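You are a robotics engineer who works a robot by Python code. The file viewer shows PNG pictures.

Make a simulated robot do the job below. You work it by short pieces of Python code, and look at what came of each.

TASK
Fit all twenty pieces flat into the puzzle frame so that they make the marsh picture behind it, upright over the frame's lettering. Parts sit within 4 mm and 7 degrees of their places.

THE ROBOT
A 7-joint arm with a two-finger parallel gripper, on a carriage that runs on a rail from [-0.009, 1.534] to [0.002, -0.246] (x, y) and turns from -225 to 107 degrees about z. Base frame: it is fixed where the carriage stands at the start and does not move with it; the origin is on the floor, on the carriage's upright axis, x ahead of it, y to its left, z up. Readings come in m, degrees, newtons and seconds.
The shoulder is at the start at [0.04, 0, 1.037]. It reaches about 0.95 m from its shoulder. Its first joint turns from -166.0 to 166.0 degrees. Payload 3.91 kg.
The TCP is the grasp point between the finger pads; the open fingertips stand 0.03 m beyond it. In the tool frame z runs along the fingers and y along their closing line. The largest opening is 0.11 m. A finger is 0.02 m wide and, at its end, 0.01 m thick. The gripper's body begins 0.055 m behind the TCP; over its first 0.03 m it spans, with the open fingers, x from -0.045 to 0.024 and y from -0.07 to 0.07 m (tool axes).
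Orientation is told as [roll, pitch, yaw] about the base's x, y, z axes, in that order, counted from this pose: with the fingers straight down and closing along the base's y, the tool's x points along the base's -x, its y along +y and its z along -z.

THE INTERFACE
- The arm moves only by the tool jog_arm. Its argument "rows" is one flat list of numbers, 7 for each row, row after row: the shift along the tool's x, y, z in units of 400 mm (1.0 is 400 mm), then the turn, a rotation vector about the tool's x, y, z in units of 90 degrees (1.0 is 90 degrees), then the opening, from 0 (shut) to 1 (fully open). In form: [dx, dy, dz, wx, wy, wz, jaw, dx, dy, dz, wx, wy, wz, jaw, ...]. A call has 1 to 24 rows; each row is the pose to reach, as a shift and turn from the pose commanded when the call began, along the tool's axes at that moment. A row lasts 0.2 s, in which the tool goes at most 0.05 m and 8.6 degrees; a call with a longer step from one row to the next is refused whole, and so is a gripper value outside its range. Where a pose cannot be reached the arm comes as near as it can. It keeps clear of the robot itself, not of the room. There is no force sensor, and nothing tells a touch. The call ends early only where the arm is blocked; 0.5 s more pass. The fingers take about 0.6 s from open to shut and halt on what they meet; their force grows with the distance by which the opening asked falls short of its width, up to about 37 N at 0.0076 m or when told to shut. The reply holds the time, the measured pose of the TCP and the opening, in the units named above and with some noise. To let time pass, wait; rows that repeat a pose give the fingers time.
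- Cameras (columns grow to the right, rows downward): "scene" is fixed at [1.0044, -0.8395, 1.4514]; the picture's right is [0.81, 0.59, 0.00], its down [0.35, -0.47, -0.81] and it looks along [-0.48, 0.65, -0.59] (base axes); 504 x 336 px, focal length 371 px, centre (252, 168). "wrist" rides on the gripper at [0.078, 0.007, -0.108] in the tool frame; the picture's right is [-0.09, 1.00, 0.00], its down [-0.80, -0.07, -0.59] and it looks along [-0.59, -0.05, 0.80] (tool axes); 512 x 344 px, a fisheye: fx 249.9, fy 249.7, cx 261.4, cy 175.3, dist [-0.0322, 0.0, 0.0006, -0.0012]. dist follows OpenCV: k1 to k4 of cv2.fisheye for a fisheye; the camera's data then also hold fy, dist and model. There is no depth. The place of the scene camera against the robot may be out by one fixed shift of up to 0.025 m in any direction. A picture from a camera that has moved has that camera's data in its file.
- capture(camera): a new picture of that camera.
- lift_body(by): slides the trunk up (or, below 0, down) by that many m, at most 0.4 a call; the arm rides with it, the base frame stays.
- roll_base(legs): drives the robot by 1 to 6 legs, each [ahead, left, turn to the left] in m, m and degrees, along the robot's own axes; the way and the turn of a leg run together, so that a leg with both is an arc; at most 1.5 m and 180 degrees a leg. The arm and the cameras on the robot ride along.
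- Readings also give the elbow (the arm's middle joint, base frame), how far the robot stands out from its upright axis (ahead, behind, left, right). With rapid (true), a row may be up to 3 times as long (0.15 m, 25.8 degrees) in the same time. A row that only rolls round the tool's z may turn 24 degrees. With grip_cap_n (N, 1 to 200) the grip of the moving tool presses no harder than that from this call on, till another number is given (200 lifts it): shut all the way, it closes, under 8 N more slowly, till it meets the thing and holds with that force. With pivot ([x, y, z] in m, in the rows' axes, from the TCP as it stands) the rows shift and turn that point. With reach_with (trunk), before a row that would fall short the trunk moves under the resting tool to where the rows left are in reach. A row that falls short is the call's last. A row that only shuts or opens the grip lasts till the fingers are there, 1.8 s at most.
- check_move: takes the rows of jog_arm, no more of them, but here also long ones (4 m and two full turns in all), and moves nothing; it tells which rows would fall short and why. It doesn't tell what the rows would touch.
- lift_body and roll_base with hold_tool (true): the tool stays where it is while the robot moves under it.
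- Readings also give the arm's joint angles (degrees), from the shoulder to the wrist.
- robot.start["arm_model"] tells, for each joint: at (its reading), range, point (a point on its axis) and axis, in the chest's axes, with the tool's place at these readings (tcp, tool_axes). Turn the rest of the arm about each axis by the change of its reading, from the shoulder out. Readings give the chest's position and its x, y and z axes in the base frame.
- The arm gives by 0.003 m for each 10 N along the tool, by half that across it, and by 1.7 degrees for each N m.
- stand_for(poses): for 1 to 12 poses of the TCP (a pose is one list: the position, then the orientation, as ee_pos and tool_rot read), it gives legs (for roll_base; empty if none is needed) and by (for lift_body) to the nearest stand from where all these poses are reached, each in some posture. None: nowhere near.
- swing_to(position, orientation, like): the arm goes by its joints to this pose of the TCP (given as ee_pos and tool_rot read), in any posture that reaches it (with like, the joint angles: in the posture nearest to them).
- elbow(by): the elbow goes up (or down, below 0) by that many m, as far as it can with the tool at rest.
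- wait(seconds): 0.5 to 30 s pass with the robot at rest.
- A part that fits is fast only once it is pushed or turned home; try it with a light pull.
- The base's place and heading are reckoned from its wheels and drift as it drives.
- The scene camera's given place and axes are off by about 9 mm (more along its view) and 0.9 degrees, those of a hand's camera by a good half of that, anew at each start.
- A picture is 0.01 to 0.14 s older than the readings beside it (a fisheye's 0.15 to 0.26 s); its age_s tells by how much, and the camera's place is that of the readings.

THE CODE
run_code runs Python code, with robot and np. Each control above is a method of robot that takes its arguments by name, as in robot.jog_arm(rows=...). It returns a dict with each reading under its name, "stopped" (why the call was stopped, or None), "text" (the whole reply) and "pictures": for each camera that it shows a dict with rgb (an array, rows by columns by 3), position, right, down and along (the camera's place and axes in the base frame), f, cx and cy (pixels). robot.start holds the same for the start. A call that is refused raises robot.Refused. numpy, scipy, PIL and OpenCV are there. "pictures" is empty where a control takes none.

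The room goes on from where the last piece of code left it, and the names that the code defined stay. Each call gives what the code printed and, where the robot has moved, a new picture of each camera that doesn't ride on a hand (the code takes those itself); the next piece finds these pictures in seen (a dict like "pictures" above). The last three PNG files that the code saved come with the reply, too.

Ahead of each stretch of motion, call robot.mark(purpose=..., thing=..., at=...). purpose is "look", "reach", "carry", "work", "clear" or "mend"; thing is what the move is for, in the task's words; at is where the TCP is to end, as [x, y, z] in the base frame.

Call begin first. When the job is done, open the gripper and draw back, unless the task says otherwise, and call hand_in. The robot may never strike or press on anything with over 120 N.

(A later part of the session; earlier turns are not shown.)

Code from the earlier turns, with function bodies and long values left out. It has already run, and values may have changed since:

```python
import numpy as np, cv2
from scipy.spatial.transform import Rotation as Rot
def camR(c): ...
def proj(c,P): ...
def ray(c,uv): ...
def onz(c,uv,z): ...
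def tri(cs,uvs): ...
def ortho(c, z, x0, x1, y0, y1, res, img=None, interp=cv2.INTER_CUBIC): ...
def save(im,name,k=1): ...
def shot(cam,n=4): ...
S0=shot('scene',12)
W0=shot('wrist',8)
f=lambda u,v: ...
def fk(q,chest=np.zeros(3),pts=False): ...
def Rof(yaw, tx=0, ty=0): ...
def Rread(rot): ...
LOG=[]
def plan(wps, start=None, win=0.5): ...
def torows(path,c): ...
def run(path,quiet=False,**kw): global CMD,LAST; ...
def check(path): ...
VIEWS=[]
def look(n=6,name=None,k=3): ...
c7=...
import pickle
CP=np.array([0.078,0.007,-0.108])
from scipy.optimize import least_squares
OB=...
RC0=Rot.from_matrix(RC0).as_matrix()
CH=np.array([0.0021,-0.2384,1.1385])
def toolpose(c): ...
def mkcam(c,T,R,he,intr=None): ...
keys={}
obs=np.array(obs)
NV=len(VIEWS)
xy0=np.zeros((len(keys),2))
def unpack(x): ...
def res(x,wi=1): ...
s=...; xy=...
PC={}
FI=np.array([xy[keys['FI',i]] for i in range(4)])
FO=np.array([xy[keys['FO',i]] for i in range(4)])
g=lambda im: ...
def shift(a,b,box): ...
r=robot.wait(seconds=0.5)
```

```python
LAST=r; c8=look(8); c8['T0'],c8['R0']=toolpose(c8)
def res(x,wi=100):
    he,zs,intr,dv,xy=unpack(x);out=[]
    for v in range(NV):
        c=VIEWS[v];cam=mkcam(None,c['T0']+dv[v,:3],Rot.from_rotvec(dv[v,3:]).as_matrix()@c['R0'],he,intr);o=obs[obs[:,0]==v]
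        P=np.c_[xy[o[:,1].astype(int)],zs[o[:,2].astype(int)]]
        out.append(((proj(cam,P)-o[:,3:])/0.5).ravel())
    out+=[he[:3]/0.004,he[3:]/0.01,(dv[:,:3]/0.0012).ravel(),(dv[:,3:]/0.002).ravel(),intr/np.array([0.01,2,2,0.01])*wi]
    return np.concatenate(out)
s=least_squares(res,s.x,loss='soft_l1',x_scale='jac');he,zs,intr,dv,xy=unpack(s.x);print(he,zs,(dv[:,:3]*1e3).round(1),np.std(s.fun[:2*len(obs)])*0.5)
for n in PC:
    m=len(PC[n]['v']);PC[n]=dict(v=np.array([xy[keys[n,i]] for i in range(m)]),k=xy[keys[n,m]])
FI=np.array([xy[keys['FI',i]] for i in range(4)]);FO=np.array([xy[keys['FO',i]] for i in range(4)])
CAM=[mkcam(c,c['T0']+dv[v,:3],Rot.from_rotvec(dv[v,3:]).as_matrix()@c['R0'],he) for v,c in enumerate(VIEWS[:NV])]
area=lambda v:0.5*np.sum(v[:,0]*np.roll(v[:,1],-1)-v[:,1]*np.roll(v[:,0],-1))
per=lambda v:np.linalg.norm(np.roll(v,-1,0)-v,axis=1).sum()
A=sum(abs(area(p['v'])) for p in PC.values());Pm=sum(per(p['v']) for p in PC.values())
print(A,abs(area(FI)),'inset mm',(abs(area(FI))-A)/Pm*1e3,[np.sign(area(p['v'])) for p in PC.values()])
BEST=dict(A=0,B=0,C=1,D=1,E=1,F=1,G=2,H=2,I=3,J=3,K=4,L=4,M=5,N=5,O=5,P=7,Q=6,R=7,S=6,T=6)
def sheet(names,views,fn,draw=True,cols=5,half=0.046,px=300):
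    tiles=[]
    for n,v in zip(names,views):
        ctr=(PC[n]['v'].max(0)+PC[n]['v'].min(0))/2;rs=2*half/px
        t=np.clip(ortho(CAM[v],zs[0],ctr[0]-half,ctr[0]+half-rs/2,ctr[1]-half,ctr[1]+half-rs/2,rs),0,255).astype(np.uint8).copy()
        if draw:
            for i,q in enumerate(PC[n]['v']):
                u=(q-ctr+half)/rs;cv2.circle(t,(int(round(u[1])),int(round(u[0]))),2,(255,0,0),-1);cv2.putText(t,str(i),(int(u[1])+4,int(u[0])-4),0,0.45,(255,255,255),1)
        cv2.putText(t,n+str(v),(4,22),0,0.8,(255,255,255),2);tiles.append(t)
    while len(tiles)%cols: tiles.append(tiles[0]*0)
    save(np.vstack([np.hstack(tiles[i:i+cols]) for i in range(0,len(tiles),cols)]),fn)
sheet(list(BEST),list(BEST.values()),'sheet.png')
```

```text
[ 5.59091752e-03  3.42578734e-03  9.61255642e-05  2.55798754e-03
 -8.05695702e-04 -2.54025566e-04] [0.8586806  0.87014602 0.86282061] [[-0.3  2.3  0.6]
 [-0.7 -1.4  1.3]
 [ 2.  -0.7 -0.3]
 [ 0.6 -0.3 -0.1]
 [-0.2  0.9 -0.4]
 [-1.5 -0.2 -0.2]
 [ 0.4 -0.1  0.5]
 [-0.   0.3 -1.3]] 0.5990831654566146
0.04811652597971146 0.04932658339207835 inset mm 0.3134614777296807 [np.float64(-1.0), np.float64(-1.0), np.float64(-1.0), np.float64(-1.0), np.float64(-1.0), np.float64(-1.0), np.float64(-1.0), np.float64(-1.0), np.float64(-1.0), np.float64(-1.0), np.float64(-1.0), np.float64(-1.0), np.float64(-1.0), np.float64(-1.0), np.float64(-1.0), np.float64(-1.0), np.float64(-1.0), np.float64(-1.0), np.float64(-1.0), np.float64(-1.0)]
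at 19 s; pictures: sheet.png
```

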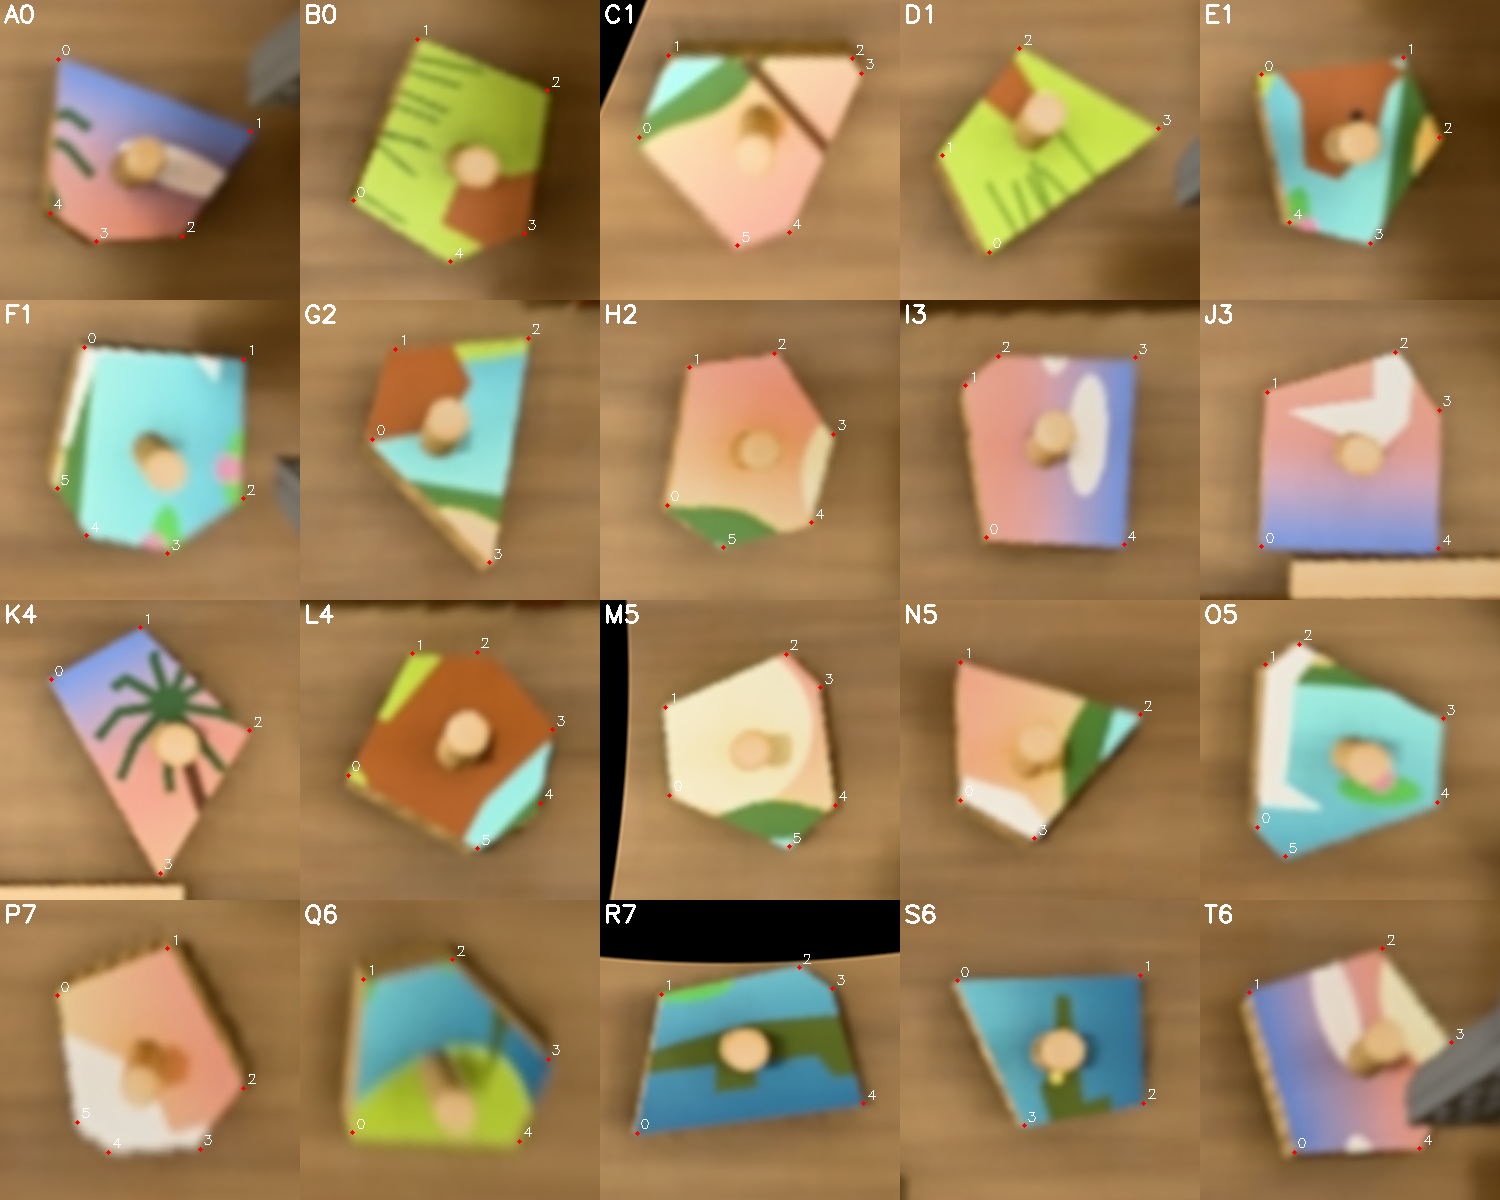

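```python
from scipy.special import ndtr
from scipy.ndimage import map_coordinates
def prof(cam,a,b,z,S=np.arange(-6,6.01,0.25),t0=0.2,t1=0.8,n=20):
    t=np.linspace(t0,t1,n)[:,None];P=np.c_[a+(b-a)*t,np.full(n,z)]
    u=proj(cam,P);u2=proj(cam,P+np.r_[(b-a)*0.01,0]);d=u2-u;d/=np.linalg.norm(d,axis=1)[:,None];nr=np.c_[d[:,1],-d[:,0]]
    q=u[:,None]+nr[:,None]*S[None,:,None]
    return S,np.stack([map_coordinates(cam['rgb'][...,k],[q[...,1],q[...,0]],order=3) for k in range(3)],-1).mean(0)
for n,v,e in [('J',3,4),('I',3,3),('D',1,2),('D',1,3),('G',2,2),('S',6,0),('R',7,4),('M',5,1),('K',4,0),('O',5,4)]:
    V=PC[n]['v'];S,p=prof(CAM[v],V[e],V[(e+1)%len(V)],zs[0]);out=[]
    for gm in (1,1.5,2.2):
        def rr(x):
            ph=ndtr((S-x[0])/x[1]);A=np.c_[1-ph,ph,ph*S];y=(p/255)**gm
            return ((np.maximum(A@np.linalg.lstsq(A,y,rcond=None)[0],1e-6)**(1/gm))*255-p).ravel()
        q=least_squares(rr,[0,1.2]);out.append((q.x.round(2).tolist(),round(np.std(q.fun),2)))
    print(n,e,out,p[0].round(),p[-1].round())
    if n in'IS':print(p[::4].round().T)
sheet(list('LGDTEBQQPPHC'),[4,2,1,5,1,0,7,6,5,6,1,0],'sheet.png',cols=4,px=380,draw=False)
```

```text
J 4 [([1.79, 1.19], np.float64(4.82)), ([1.83, 1.32], np.float64(5.26)), ([1.95, 1.71], np.float64(7.96))] [146. 156. 211.] [224. 190. 142.]
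I 3 [([0.1, 1.23], np.float64(2.98)), ([-0.09, 1.21], np.float64(2.87)), ([-0.34, 1.16], np.float64(2.79))] [146. 156. 200.] [133. 100.  61.]
[[146. 133. 127. 123. 121. 121. 117. 116. 120. 125. 128. 131. 133.]
 [156. 148. 147. 146. 143. 133. 115.  99.  93.  94.  96.  98. 100.]
 [200. 202. 205. 206. 200. 179. 138.  94.  68.  60.  59.  60.  61.]]
D 2 [([0.12, 0.95], np.float64(1.91)), ([0.04, 0.95], np.float64(1.93)), ([-0.08, 0.94], np.float64(1.99))] [209. 221.  89.] [165. 127.  83.]
D 3 [([0.78, 0.95], np.float64(1.85)), ([0.67, 0.94], np.float64(1.94)), ([0.51, 0.91], np.float64(2.17))] [191. 218.  78.] [135. 102.  63.]
G 2 [([0.7, 1.07], np.float64(1.69)), ([0.54, 1.05], np.float64(1.79)), ([0.32, 1.01], np.float64(2.01))] [138. 210. 193.] [138. 104.  63.]
S 0 [([0.06, 1.24], np.float64(1.9)), ([-0.1, 1.22], np.float64(1.75)), ([-0.31, 1.17], np.float64(1.67))] [ 83. 152. 166.] [138. 105.  67.]
[[ 83.  82.  81.  82.  88.  97. 105. 111. 120. 128. 132. 135. 138.]
 [152. 153. 153. 152. 150. 141. 122. 103.  96.  98. 101. 103. 105.]
 [166. 169. 171. 171. 166. 149. 118.  85.  67.  63.  64.  65.  67.]]
R 4 [([0.6, 1.52], np.float64(1.28)), ([0.51, 1.48], np.float64(0.93)), ([0.27, 1.38], np.float64(1.02))] [ 59. 126. 158.] [137. 105.  65.]
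M 1 [([0.47, 0.94], np.float64(0.61)), ([0.33, 0.92], np.float64(0.81)), ([0.14, 0.88], np.float64(1.57))] [243. 233. 196.] [142. 106.  61.]
K 0 [([0.23, 1.23], np.float64(1.64)), ([0.03, 1.2], np.float64(1.54)), ([-0.23, 1.15], np.float64(1.56))] [148. 166. 227.] [138. 105.  67.]
O 4 [([0.87, 1.11], np.float64(4.15)), ([0.76, 1.1], np.float64(4.12)), ([0.6, 1.06], np.float64(4.11))] [113. 195. 166.] [143. 108.  64.]
at 19 s; pictures: sheet.png
```

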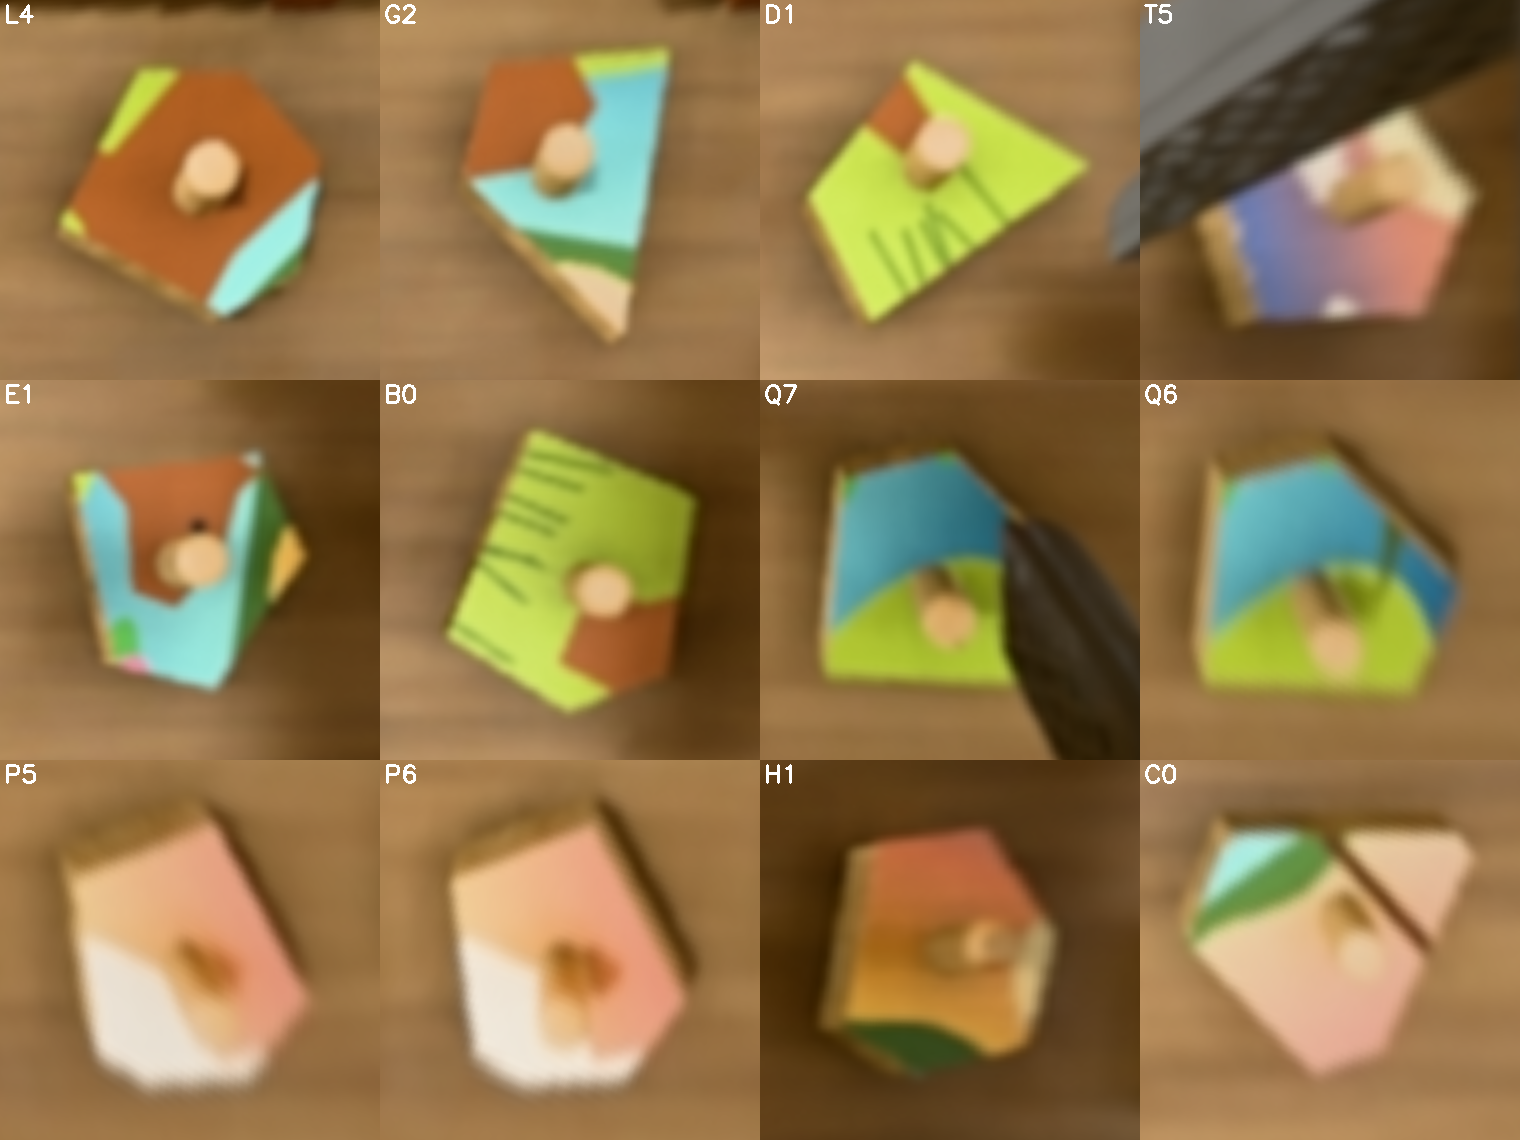

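```python
tc=mkcam(None,np.zeros(3),np.eye(3),he)
for P in [(0.01,-0.055,0.03),(-0.01,-0.055,0.03),(0.01,-0.065,0.03),(0.01,0.055,0.03),(-0.01,0.055,0.03),(0.01,0.065,0.03),(0.01,-0.055,-0.055),(0.01,0.055,-0.055),(0.024,0,-0.055)]:
    print(P,((proj(tc,np.array(P))+.5)*3-.5).round())
im=np.mean([VIEWS[i]['rgb'] for i in (0,1,2,3,4,5,6)],0)
a=np.hstack([VIEWS[2]['rgb'][120:245,100:200],VIEWS[6]['rgb'][120:245,330:430]])
save((a/255)**0.7*255,'f.png',8)
```

```text
(0.01, -0.055, 0.03) [522. 443.]
(-0.01, -0.055, 0.03) [545. 516.]
(0.01, -0.065, 0.03) [483. 448.]
(0.01, 0.055, 0.03) [1025.  404.]
(-0.01, 0.055, 0.03) [1018.  482.]
(0.01, 0.065, 0.03) [1069.  402.]
(0.01, -0.055, -0.055) [370. 753.]
(0.01, 0.055, -0.055) [1182.  716.]
(0.024, 0, -0.055) [738. 686.]
at 19 s; pictures: f.png
```

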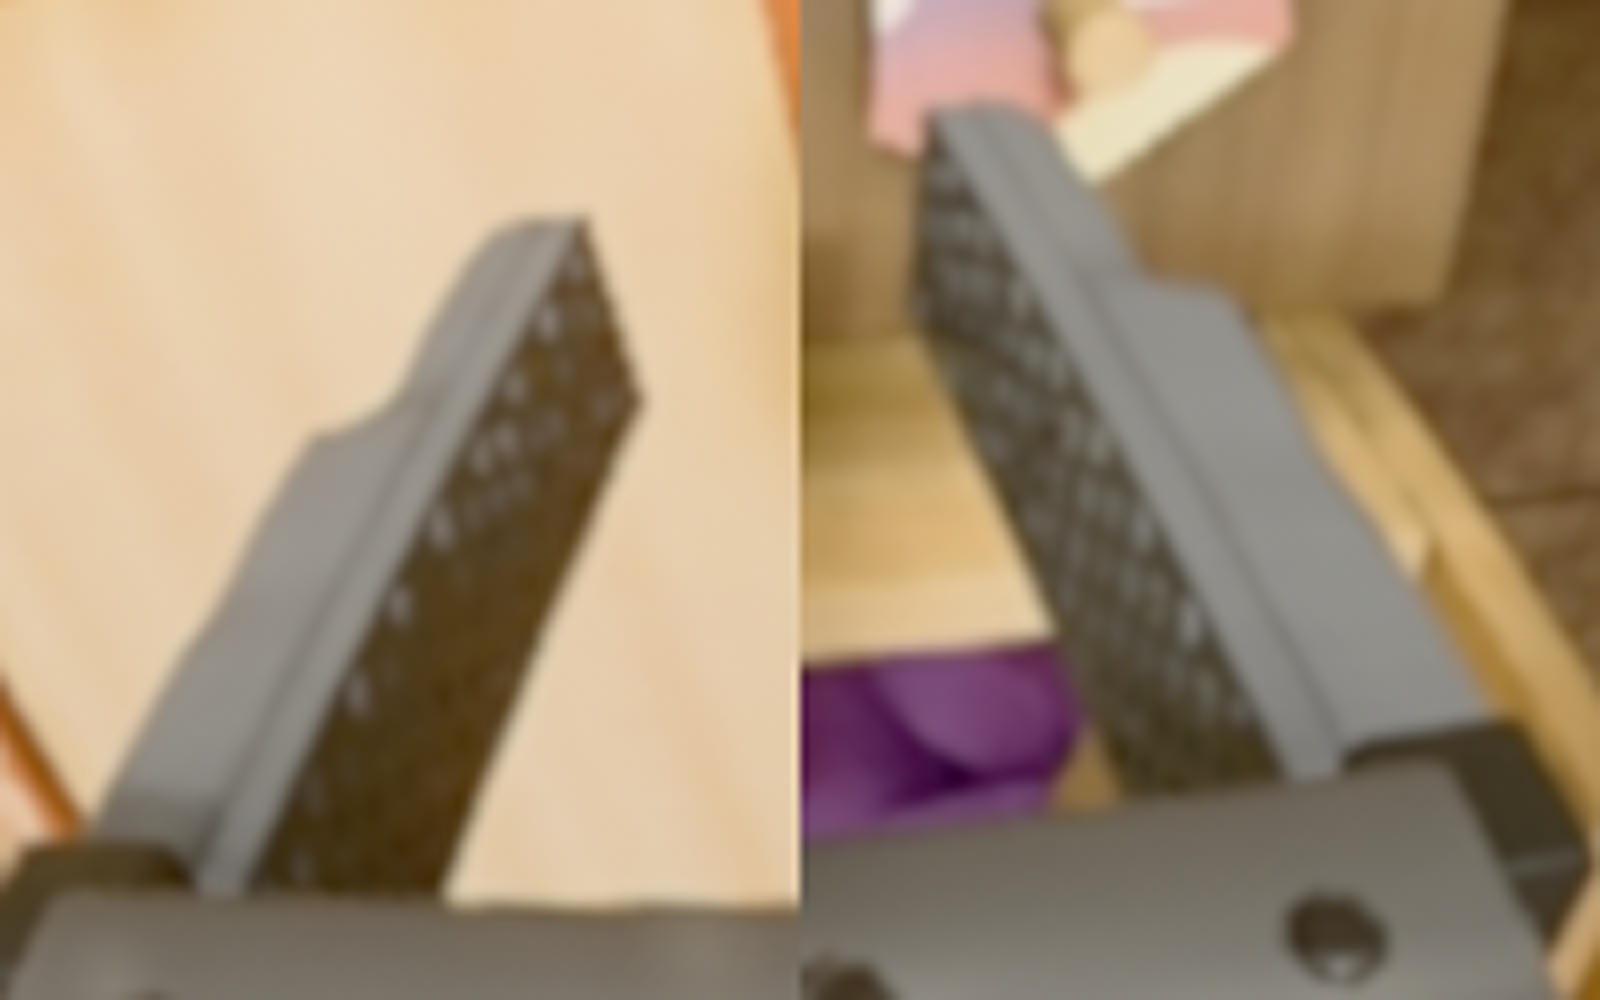

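```python
lib2=r'''
from scipy.special import ndtr
from scipy.ndimage import map_coordinates, spline_filter
SIG=1.0
def handmask(he,w,grow=2):
    # True where the hand hides the table; w = opening
    tc=mkcam(None,np.zeros(3),np.eye(3),he);m=np.zeros((344*2,512*2),np.uint8)
    for sg in(-1,1):
        zs_=np.linspace(0.03,-0.055,18)
        for z0,z1 in zip(zs_[:-1],zs_[1:]):
            P=[]
            for z in(z0,z1):
                th=np.interp(z,[-0.055,-0.005,0.003,0.03],[0.016,0.015,0.009,0.008])
                P+=[(x,sg*(w/2+y),z) for x in(-0.01,0.0105) for y in(0,th)]
            u=proj(tc,np.array(P))*2+.5;cv2.fillConvexPoly(m,cv2.convexHull(u.round().astype(np.int32)),1)
    m=cv2.resize(m,(512,344),interpolation=cv2.INTER_AREA)
    cv2.fillPoly(m,[np.array([(0,344),(85,262),(98,224),(160,231),(260,229),(350,221),(395,210),(425,208),(436,260),(512,344)])],1)
    yy,xx=np.mgrid[:344,:512];m[np.hypot(xx-261.4,yy-175.3)>262]=1
    m[0]=m[-1]=1;m[:,0]=m[:,-1]=1
    return cv2.dilate(m,cv2.getStructuringElement(cv2.MORPH_ELLIPSE,(2*grow+1,2*grow+1)))>0
def knobmask(cam,K,z,h=0.0125,r=0.008):
    m=np.zeros((344,512),np.uint8);a=np.linspace(0,2*np.pi,16,endpoint=False)
    for k in np.atleast_2d(K):
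        P=np.r_[np.c_[k[0]+r*np.cos(a),k[1]+r*np.sin(a),np.full(16,z)],np.c_[k[0]+r*np.cos(a),k[1]+r*np.sin(a),np.full(16,z+h)]]
        cv2.fillConvexPoly(m,cv2.convexHull(proj(cam,P).round().astype(np.int32)),1)
    return cv2.dilate(m,np.ones((3,3),np.uint8))>0
def samp(cam,q):
    if 'sp' not in cam: cam['sp']=[spline_filter(cam['rgb'][...,k].astype(float),3) for k in range(3)]
    return np.stack([map_coordinates(cam['sp'][k],[q[...,1],q[...,0]],order=3,prefilter=False,mode='nearest') for k in range(3)],-1)
WOOD=np.array([1.0,0.73,0.38]);WOOD/=np.linalg.norm(WOOD)
def edge(cam,a,b,out,thick,mask,search=2.0,seg=4.0,marg=2.5,wood=True):
    """a,b: 3D ends of a top edge; out: outward unit normal (3D). Gives rows u,v,sigma_px,t"""
    L=np.linalg.norm(proj(cam,a)-proj(cam,b))
    if L<2*marg+2: return np.zeros((0,4))
    ns=max(1,int(round((L-2*marg)/seg)));m=4
    t=(marg+(L-2*marg)*(np.arange(ns*m)+.5)/(ns*m))/L
    P=a+(b-a)*t[:,None];u=proj(cam,P);d=proj(cam,P+(b-a)*0.01)-u;d/=np.linalg.norm(d,axis=1)[:,None]
    nr=np.c_[d[:,1],-d[:,0]];nr*=np.sign(np.sum(nr*(proj(cam,P+out*1e-4)-u),1))[:,None]
    w=np.sum(nr*(proj(cam,P-[0,0,thick])-u),1);wm=max(w.max(),0)
    hw=2.6+search*0.6
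    S=np.arange(-hw,min(wm,4.5)+hw+0.01 if wm<4.5 else hw+0.01,0.5)
    q=u[:,None]+nr[:,None]*S[None,:,None];qi=np.clip(q.round().astype(int),0,[511,343])
    ok=~mask[qi[...,1],qi[...,0]].any(1).reshape(ns,m).any(1)
    if not ok.any(): return np.zeros((0,4))
    I=samp(cam,q).reshape(ns,m,len(S),3).mean(1)[ok];w=w.reshape(ns,m).mean(1)[ok]
    u=u.reshape(ns,m,2).mean(1)[ok];nr=nr.reshape(ns,m,2).mean(1)[ok];t=t.reshape(ns,m).mean(1)[ok]
    D=np.arange(-search,search+1e-6,0.1);res=[]
    for i in range(len(I)):
        p1=ndtr((S[None]-D[:,None])/SIG);y=I[i]
        ww=max(w[i],0);p2=ndtr((S[None]-D[:,None]-ww)/SIG)
        # inside, outside, slope outside, slope inside, side (relative to the outside)
        sd=S[None]-D[:,None]
        A=np.stack([1-p1,p1,p2*(sd-ww),(1-p1)*sd,p1-p2],-1)
        # work in a colour basis with the first axis along the wood colour
        e2=np.cross(WOOD,[0,0,1.]);e2/=np.linalg.norm(e2);B=np.array([WOOD,e2,np.cross(WOOD,e2)]);y=y@B.T
        cost=np.zeros(len(D));N=A.transpose(0,2,1)@A;nz=3.0
        for k in range(3):
            lam=np.diag(np.array([1e-4,1e-4,nz/(4 if k==0 else 1.0),nz/(3 if k==0 else 2.0),nz/((50 if k==0 else 10) if wood else 60)])**2)
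            rhs=A.transpose(0,2,1)@y[:,k];co=np.linalg.solve(N+lam,rhs[...,None])[...,0]
            cost+=y[:,k]@y[:,k]-np.sum(co*rhs,1)
        j=np.argmin(cost)
        if j==0 or j==len(D)-1: continue
        cu=(cost[j-1]+cost[j+1]-2*cost[j])/0.01;dd=D[j]-(cost[j+1]-cost[j-1])/0.2/cu
        s2=max(cost[j]/(3*len(S)/2.5),nz**2)*2.5
        pr=np.exp(-(cost-cost[j])/(2*s2));sg=np.sqrt(np.sum(pr*(D-dd)**2)/pr.sum()+0.15**2)
        if sg<0.7: res.append([*(u[i]+nr[i]*dd),sg,t[i]])
    return np.array(res).reshape(-1,4)
def lines(V):
    # outward normals and offsets of a polygon with negative area (x,y)
    d=np.roll(V,-1,0)-V;d=d/np.linalg.norm(d,axis=1)[:,None];n=np.c_[-d[:,1],d[:,0]]
    return n,np.sum(n*V,1)
def verts(n,o):
    return np.array([np.linalg.solve(np.array([n[i-1],n[i]]),[o[i-1],o[i]]) for i in range(len(n))])
def polyedges(cam,V,z,thick,mask,sign=1,**kw):
    n,_=lines(V);out=[]
    for e in range(len(V)):
        r=edge(cam,np.r_[V[e],z],np.r_[V[(e+1)%len(V)],z],np.r_[n[e]*sign,0],thick,mask,**kw)
        out.append(np.c_[r,np.full(len(r),e)])
    return np.vstack(out)
def rot2(a): return np.array([[np.cos(a),-np.sin(a)],[np.sin(a),np.cos(a)]])
'''
open('lib2.py','w').write(lib2);exec(lib2)
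# use the settled picture for view 7
VIEWS[7]=c8; c8['id']=7; VIEWS.pop(8)
CAM[7]=mkcam(c8,c8['T0'],c8['R0'],he)
M0=handmask(he+[0,0,0.003,0,0,0],0.11)
print(np.sign(area(FI)))
def getall(search):
    E={}
    for v,cam in enumerate(CAM):
        for n in PC:
            ctr=np.r_[PC[n]['v'].mean(0),zs[0]];dd=ctr-cam['position']
            if np.degrees(np.arctan2(np.hypot(*dd[:2]),-dd[2]))>52: continue
            e=polyedges(cam,PC[n]['v'],zs[0],TH,M0|knobmask(cam,PC[n]['k'],zs[0]),search=search)
            if len(e)>2:E[v,n]=e
        e=polyedges(cam,FI,zs[2],0.007,M0,sign=-1,search=search,wood=False,seg=6)
        if len(e):
            P=onz(cam,e[:,:2],zs[2])-cam['position'];e=e[np.hypot(P[:,0],P[:,1])<-P[:,2]*1.6]
            if len(e)>2:E[v,'FI']=e
    return E
TH=0.008
EO=getall(2.5);print({k:len(v) for k,v in EO.items()})
def showv(v,E,fn,k=4,box=(0,240,40,440)):
    im=cv2.resize(np.clip(CAM[v]['rgb'],0,255).astype(np.uint8),None,fx=k,fy=k,interpolation=cv2.INTER_CUBIC)
    im[cv2.resize(M0.astype(np.uint8),None,fx=k,fy=k,interpolation=0)>0]//=2
    for (vv,n),e in E.items():
        if vv==v:
            for r in e: cv2.circle(im,(int(round((r[0]+.5)*k-.5)),int(round((r[1]+.5)*k-.5))),1,(255,0,0) if r[2]<0.3 else (0,0,255),-1)
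    save(im[box[0]*k:box[1]*k,box[2]*k:box[3]*k],fn)
showv(1,EO,'a.png');showv(4,EO,'b.png')
```

```text
-1.0
{(0, 'A'): 35, (0, 'B'): 40, (0, 'C'): 24, (0, 'D'): 15, (0, 'E'): 16, (0, 'F'): 13, (1, 'A'): 19, (1, 'B'): 15, (1, 'C'): 32, (1, 'D'): 35, (1, 'E'): 34, (1, 'F'): 35, (1, 'G'): 9, (1, 'H'): 20, (1, 'J'): 9, (1, 'FI'): 15, (2, 'D'): 8, (2, 'E'): 17, (2, 'F'): 26, (2, 'G'): 36, (2, 'H'): 38, (2, 'I'): 6, (2, 'J'): 37, (2, 'K'): 12, (2, 'FI'): 53, (3, 'H'): 8, (3, 'I'): 40, (3, 'J'): 49, (3, 'K'): 30, (3, 'L'): 6, (3, 'M'): 11, (3, 'FI'): 84, (4, 'K'): 47, (4, 'L'): 37, (4, 'M'): 32, (4, 'N'): 6, (4, 'O'): 21, (4, 'FI'): 55, (5, 'M'): 41, (5, 'N'): 34, (5, 'O'): 39, (5, 'P'): 18, (5, 'R'): 21, (5, 'S'): 28, (5, 'T'): 10, (5, 'FI'): 33, (6, 'O'): 24, (6, 'P'): 22, (6, 'Q'): 20, (6, 'R'): 36, (6, 'S'): 40, (6, 'T'): 31, (7, 'K'): 5, (7, 'O'): 11, (7, 'P'): 31, (7, 'Q'): 22, (7, 'R'): 36, (7, 'FI'): 42}
at 19 s; pictures: a.png, b.png
```

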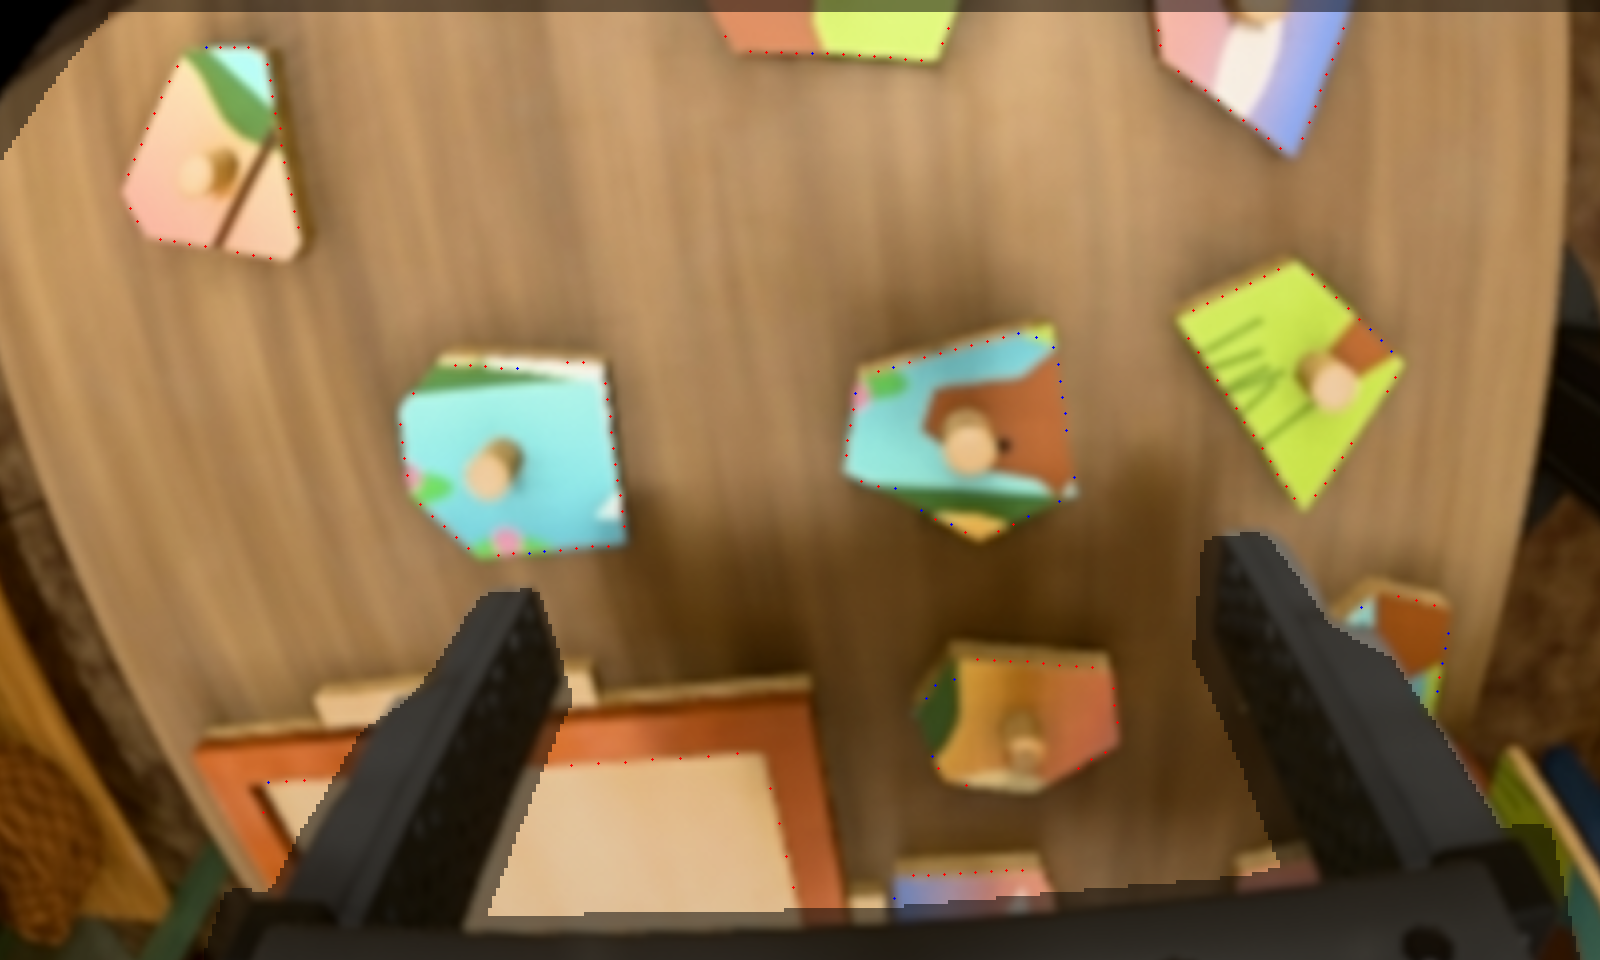

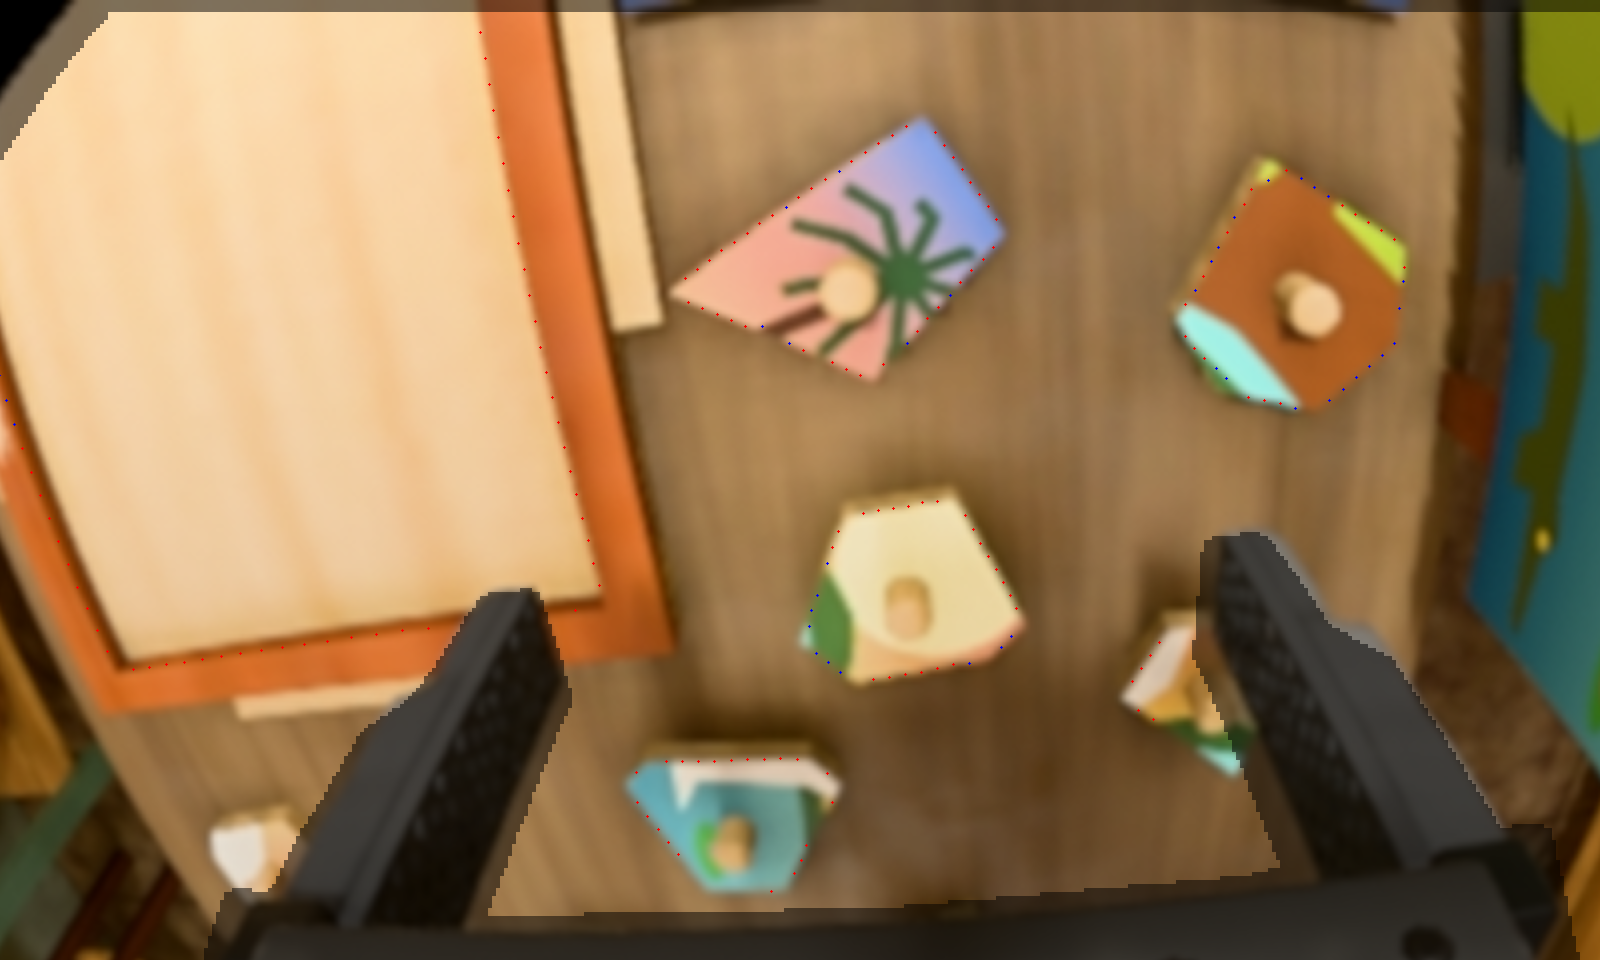

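```python
MT='K1-A4 K2-C3 A1-T4 A2-H1 A3-C4 T1-I2 T2-M1 T3-H2 I1-M2 I0-P1 I4-J3 J1-N0 J2-P2 C5-H0 C0-L3 C1-G3 H3-M0 H4-E1 H5-L4 M3-P0 M4-F4 M5-E2 P3-N3 P4-O1 P5-F5 N2-O2 G0-L2 G1-B2 L5-E0 L0-D1 L1-B3 E3-F3 E4-Q0 F0-O0 F1-R1 F2-Q1 O4-S3 O5-R2 B4-D0 D2-Q4 Q2-R0 R3-S2'.split()
BD=dict(t='K0 A0 T0 I3 J4',r='J0 N1 O3 S0',b='S1 R4 Q3 D3 B0',l='B1 G2 C2 K3')
NM=list(PC);NVt={n:len(PC[n]['v']) for n in NM}
par={(n,i):(n,i) for n in NM for i in range(NVt[n])}
def find(a):
    while par[a]!=a:a=par[a]
    return a
NB={}
for m in MT:
    a,i,b,j=m[0],int(m[1]),m[3],int(m[4]);NB[a,i]=(b,j);NB[b,j]=(a,i)
    par[find((a,i))]=find((b,(j+1)%NVt[b]));par[find((a,(i+1)%NVt[a]))]=find((b,j))
roots=sorted({find(k) for k in par});VI={n:np.array([roots.index(find((n,i))) for i in range(NVt[n])]) for n in NM}
fix=np.zeros((len(roots),2));isb={n:np.zeros(NVt[n],bool) for n in NM}
for s_,l in BD.items():
    for m in l.split():
        n,i=m[0],int(m[1]);isb[n][i]=True;NB[n,i]=(s_,0)
        for j in(i,(i+1)%NVt[n]): fix[VI[n][j],0 if s_ in'tb' else 1]=1 if s_ in 'rb' else -1
print(len(roots),len(NB),sum(NVt.values()))
free=fix==0
def rigid(A,B):  # B ~ R A + t
    a,b=A.mean(0),B.mean(0);H=(A-a).T@(B-b);th=np.arctan2(H[0,1]-H[1,0],H[0,0]+H[1,1]);return np.r_[b-rot2(th)@a,th]
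def app(p,V): return V@rot2(p[2]).T+p[:2]
def inv(p,V): return (V-p[:2])@rot2(p[2])
grid=['KATIJ','CHMPN','GLEFO','BDQRS'];LV=np.zeros((len(roots),2));cnt=np.zeros(len(roots))
for i,row in enumerate(grid):
    for j,n in enumerate(row): LV[VI[n]]+=[(i-1.5)*0.048,(j-2)*0.052];cnt[VI[n]]+=1
LV/=cnt[:,None];HW=np.array([0.095,0.13])
for it in range(200):
    LV=np.where(free,LV,fix*HW);acc=np.zeros_like(LV);PP={}
    for n in NM: PP[n]=rigid(LV[VI[n]],PC[n]['v']);acc[VI[n]]+=inv(PP[n],PC[n]['v'])
    LV=acc/cnt[:,None]
print({n:round(np.abs(inv(PP[n],PC[n]['v'])-LV[VI[n]]).max()*1e3,1) for n in NM})
TIP=[((1,-1),(172.9,146.7)),((-1,-1),(179.9,169.6)),((1,1),(345.6,133.1)),((-1,1),(343.6,159.6))]
class Pars:
    def __init__(s,**d): s.d={k:np.array(v,float) for k,v in d.items()}
    def vec(s): return np.concatenate([v.ravel() for v in s.d.values()])
    def un(s,x):
        o={};i=0
        for k,v in s.d.items(): o[k]=x[i:i+v.size].reshape(v.shape);i+=v.size
        return o
def shape(m,n):
    L=np.zeros(fix.shape);L[free]=m['lv'];L=np.where(free,L,fix*m['hw']);nn,o=lines(L[VI[n]]);return nn,o-m['g'][0]
RECT=np.array([[-1,-1],[-1,1],[1,1],[1,-1.]])
def cams(m): return [mkcam(None,VIEWS[v]['T0']+m['dv'][v,:3],Rot.from_rotvec(m['dv'][v,3:]).as_matrix()@VIEWS[v]['R0'],m['he'],m['intr']) for v in range(len(m['dv']))]
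def eres(cam,e,z,pose,nn,o):
    P=onz(cam,e[:,:2],z)[:,:2];i=e[:,4].astype(int);d=np.sum(inv(pose,P)*nn[i],1)-o[i]
    N=nn[i]@rot2(pose[2]).T
    gx=np.sum((onz(cam,e[:,:2]+[1,0],z)[:,:2]-P)*N,1);gy=np.sum((onz(cam,e[:,:2]+[0,1],z)[:,:2]-P)*N,1)
    return d/np.hypot(gx,gy)
def jres(x,P_,parts=False):
    m=P_.un(x);cs=cams(m);out=[];sh={n:shape(m,n) for n in NM};pr={}
    for (v,n),e in EO.items():
        if n=='FI': r=eres(cs[v],e,m['z'][1],m['fp'],*lines(RECT*m['fhw']))
        else: r=eres(cs[v],e,m['z'][0],m['pp'][NM.index(n)],*sh[n])
        pr[v,n]=r;out.append(r/(e[:,2]*1.3))
    if parts:return pr
    tc=mkcam(None,np.zeros(3),np.eye(3),m['he'],m['intr'])
    out.append(((proj(tc,np.array([[a*m['tip'][0],b*0.05525,0.03] for (a,b),_ in TIP]))-np.array([u for _,u in TIP]))/0.6).ravel())
    out+=[m['he'][:3]/0.005,m['he'][3:]/0.01,(m['dv'][:,:3]/0.0012).ravel(),(m['dv'][:,3:]/0.002).ravel(),m['intr']/np.array([0.003,1,1,0.003]),(m['tip']-0.01)/0.001]
    return np.concatenate(out)
def gn(fun,x,args=(),it=6,c=1.5,nrob=None,eps=1e-6):
    for _ in range(it):
        r=fun(x,*args);J=np.stack([(fun(x+eps*np.eye(len(x))[i],*args)-r)/eps for i in range(len(x))],1)
        dx=np.zeros(len(x))
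        for _ in range(8):
            rr=r+J@dx;w=1/(1+(rr/c)**2/2)
            if nrob is not None:w[nrob:]=1
            N=J.T@(J*w[:,None]);N+=np.diag(np.diag(N))*1e-10+1e-6*np.eye(len(x));dx=-np.linalg.solve(N,J.T@(w*r))
        x=x+dx
    return x,np.linalg.inv(N)
PR=Pars(he=he,intr=np.zeros(4),tip=[0.01],z=[zs[0],zs[2]],dv=dv,g=[0.0005],hw=HW,fhw=HW,fp=np.r_[FI.mean(0),0],lv=LV[free],pp=[PP[n] for n in NM])
import time;t0=time.time()
def solveall(it=3):
    global PR,MD,CAM,FI,zs,he,SD
    x,cov=gn(jres,PR.vec(),(PR,),it=it,nrob=sum(len(e) for e in EO.values()));MD=PR.un(x);SD=PR.un(np.sqrt(np.diag(cov)));PR=Pars(**MD)
    CAM=cams(MD)
    for v,c_ in enumerate(CAM):c_['rgb']=VIEWS[v]['rgb']
    zs=np.array([MD['z'][0],MD['z'][0]+0.012,MD['z'][1]]);he=MD['he'];FI=app(MD['fp'],RECT*MD['fhw'])
    for i,n in enumerate(NM):PC[n]['v']=app(MD['pp'][i],verts(*shape(MD,n)))
    for k in('he','intr','tip','z','g','hw','fhw','fp'):print(k,MD[k].round(5),SD[k].round(5))
    pr=jres(x,PR,True);print('med abs px',np.median(np.abs(np.concatenate(list(pr.values())))));return pr
pr=solveall(2);print(time.time()-t0)
EO=getall(1.5);pr=solveall(2);print((MD['dv'][:,:3]*1e3).round(1),np.degrees(MD['dv'][:,3:]).round(2))
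```

```text
41 102 102
{'A': np.float64(0.9), 'B': np.float64(1.0), 'C': np.float64(1.0), 'D': np.float64(1.1), 'E': np.float64(1.3), 'F': np.float64(1.2), 'G': np.float64(1.7), 'H': np.float64(1.3), 'I': np.float64(0.9), 'J': np.float64(0.8), 'K': np.float64(0.7), 'L': np.float64(1.8), 'M': np.float64(0.6), 'N': np.float64(0.9), 'O': np.float64(0.4), 'P': np.float64(1.4), 'Q': np.float64(1.3), 'R': np.float64(1.3), 'S': np.float64(0.8), 'T': np.float64(2.0)}
he [ 0.00318  0.00206  0.00351  0.00442 -0.00248  0.00266] [0.00046 0.00033 0.00057 0.00176 0.00173 0.00199]
intr [ 3.3000e-04 -7.5894e-01 -9.3070e-02 -3.3500e-03] [0.00198 0.47569 0.43313 0.00103]
tip [0.00958] [0.00022]
z [0.85667 0.86193] [0.00078 0.00079]
g [-2.e-05] [0.00015]
hw [0.09453 0.1297 ] [0.00061 0.0008 ]
fhw [0.09516 0.12972] [0.00022 0.00026]
fp [ 0.68143 -0.21912  0.00652] [0.00057 0.00057 0.00183]
med abs px 0.08707180175300186
34.33025765419006
he [ 0.00297  0.00208  0.00351  0.00444 -0.00101  0.0024 ] [0.00045 0.00033 0.00057 0.00175 0.00171 0.00199]
intr [-3.2000e-04 -7.1389e-01 -1.7336e-01 -2.7400e-03] [0.00197 0.47425 0.43061 0.00103]
tip [0.00958] [0.00022]
z [0.85659 0.86178] [0.00078 0.00078]
g [1.e-05] [0.00015]
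hw [0.09484 0.12996] [0.00061 0.0008 ]
fhw [0.09526 0.12965] [0.00022 0.00025]
fp [ 0.68157 -0.21911  0.00659] [0.00057 0.00057 0.00183]
med abs px 0.09205983305985282
[[-0.4  1.7  0.6]
 [-0.6 -1.3  1.8]
 [ 2.1 -0.5 -0.4]
 [ 0.2 -0.4  0.2]
 [-0.4  0.5 -0.8]
 [-1.5 -1.1 -0.8]
 [ 1.  -1.8  0.1]
 [-0.4  2.8 -0.8]] [[ 0.18  0.01  0.06]
 [ 0.05  0.04  0.12]
 [-0.1  -0.03  0.04]
 [-0.1  -0.09 -0.15]
 [-0.04 -0.   -0.13]
 [-0.03 -0.02 -0.06]
 [ 0.06  0.09  0.09]
 [ 0.06  0.02 -0.06]]
at 19 s; pictures: none, as the robot has not moved
```

```python
pickle.dump((VIEWS,LOG,S0,W0,MD,EO),open('data.pkl','wb'))
SH={n:verts(*shape(MD,n)) for n in NM};POSE={n:MD['pp'][i].copy() for i,n in enumerate(NM)}
rs=0.0002;X,Y=np.meshgrid(np.arange(-0.1,0.1,rs),np.arange(-0.135,0.135,rs),indexing='ij');Q=np.stack([X,Y],-1)
comp=np.zeros(X.shape+(3,),np.float32)
for n in NM:
    nn,o=lines(SH[n]);mk=((Q@nn.T-o)<-0.0001).all(-1);cam=CAM[BEST[n]]
    uv=proj(cam,np.c_[app(POSE[n],Q[mk]),np.full(mk.sum(),zs[0])]);comp[mk]=samp(cam,uv)
comp=np.clip(comp,0,255).astype(np.uint8).copy()
def centroid(v):
    w=np.roll(v,-1,0);cr=v[:,0]*w[:,1]-v[:,1]*w[:,0];return ((v+w)*cr[:,None]).sum(0)/(3*cr.sum())
for n in NM:
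    k=inv(POSE[n],PC[n]['k']);u=(centroid(SH[n])+[0.1,0.135])/rs;cv2.circle(comp,(int(u[1]),int(u[0])),3,(255,0,0),-1);cv2.putText(comp,n,(int(u[1])+35,int(u[0])+35),0,1,(0,0,0),2)
    print(n,'rot',round(np.degrees(POSE[n][2]),1),'knob-centroid',((k-centroid(SH[n]))*1e3).round(1))
save(comp,'comp.png')
# side views
def crop(v,P,half=32,k=8):
    u=proj(CAM[v],np.array(P));M=np.array([[1/k,0,u[0]-half],[0,1/k,u[1]-half*0.75]])
    return cv2.warpAffine(CAM[v]['rgb'],M,(2*half*k,int(1.5*half*k)),flags=cv2.INTER_CUBIC|cv2.WARP_INVERSE_MAP)
T_=[crop(v,np.r_[PC[n]['k'],zs[0]]) for v,n in[(1,'H'),(2,'J'),(4,'O'),(5,'S'),(5,'R'),(0,'E')]]
save((np.clip(np.vstack([np.hstack(T_[:3]),np.hstack(T_[3:])]),0,255)/255)**0.8*255,'side.png')
```

```text
A rot -21.0 knob-centroid [ 3.4 -2.6]
B rot -112.7 knob-centroid [-0.4  1.1]
C rot -144.3 knob-centroid [ 4.1 -4.1]
D rot 35.7 knob-centroid [-6.5  0.3]
E rot -98.0 knob-centroid [4.  0.1]
F rot 84.6 knob-centroid [-3.1 -0.7]
G rot 170.5 knob-centroid [-3.2  6.5]
H rot -17.7 knob-centroid [-0.7 -2.5]
I rot -93.4 knob-centroid [ 5.  -0.7]
J rot 178.3 knob-centroid [4.7 2.2]
K rot 29.3 knob-centroid [2.  2.8]
L rot -133.7 knob-centroid [1.6 1.7]
M rot 2.3 knob-centroid [-0.9 -3.7]
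N rot 73.3 knob-centroid [-0.3 -2.3]
O rot -4.1 knob-centroid [-1.3  2. ]
P rot -74.4 knob-centroid [-1.8 -2.6]
Q rot 64.3 knob-centroid [-0.9 -1.3]
R rot 7.2 knob-centroid [-3.3 -2.7]
S rot 91.9 knob-centroid [-4.7 -1.1]
T rot 106.1 knob-centroid [ 2.6 -0. ]
at 19 s; pictures: comp.png, side.png
```

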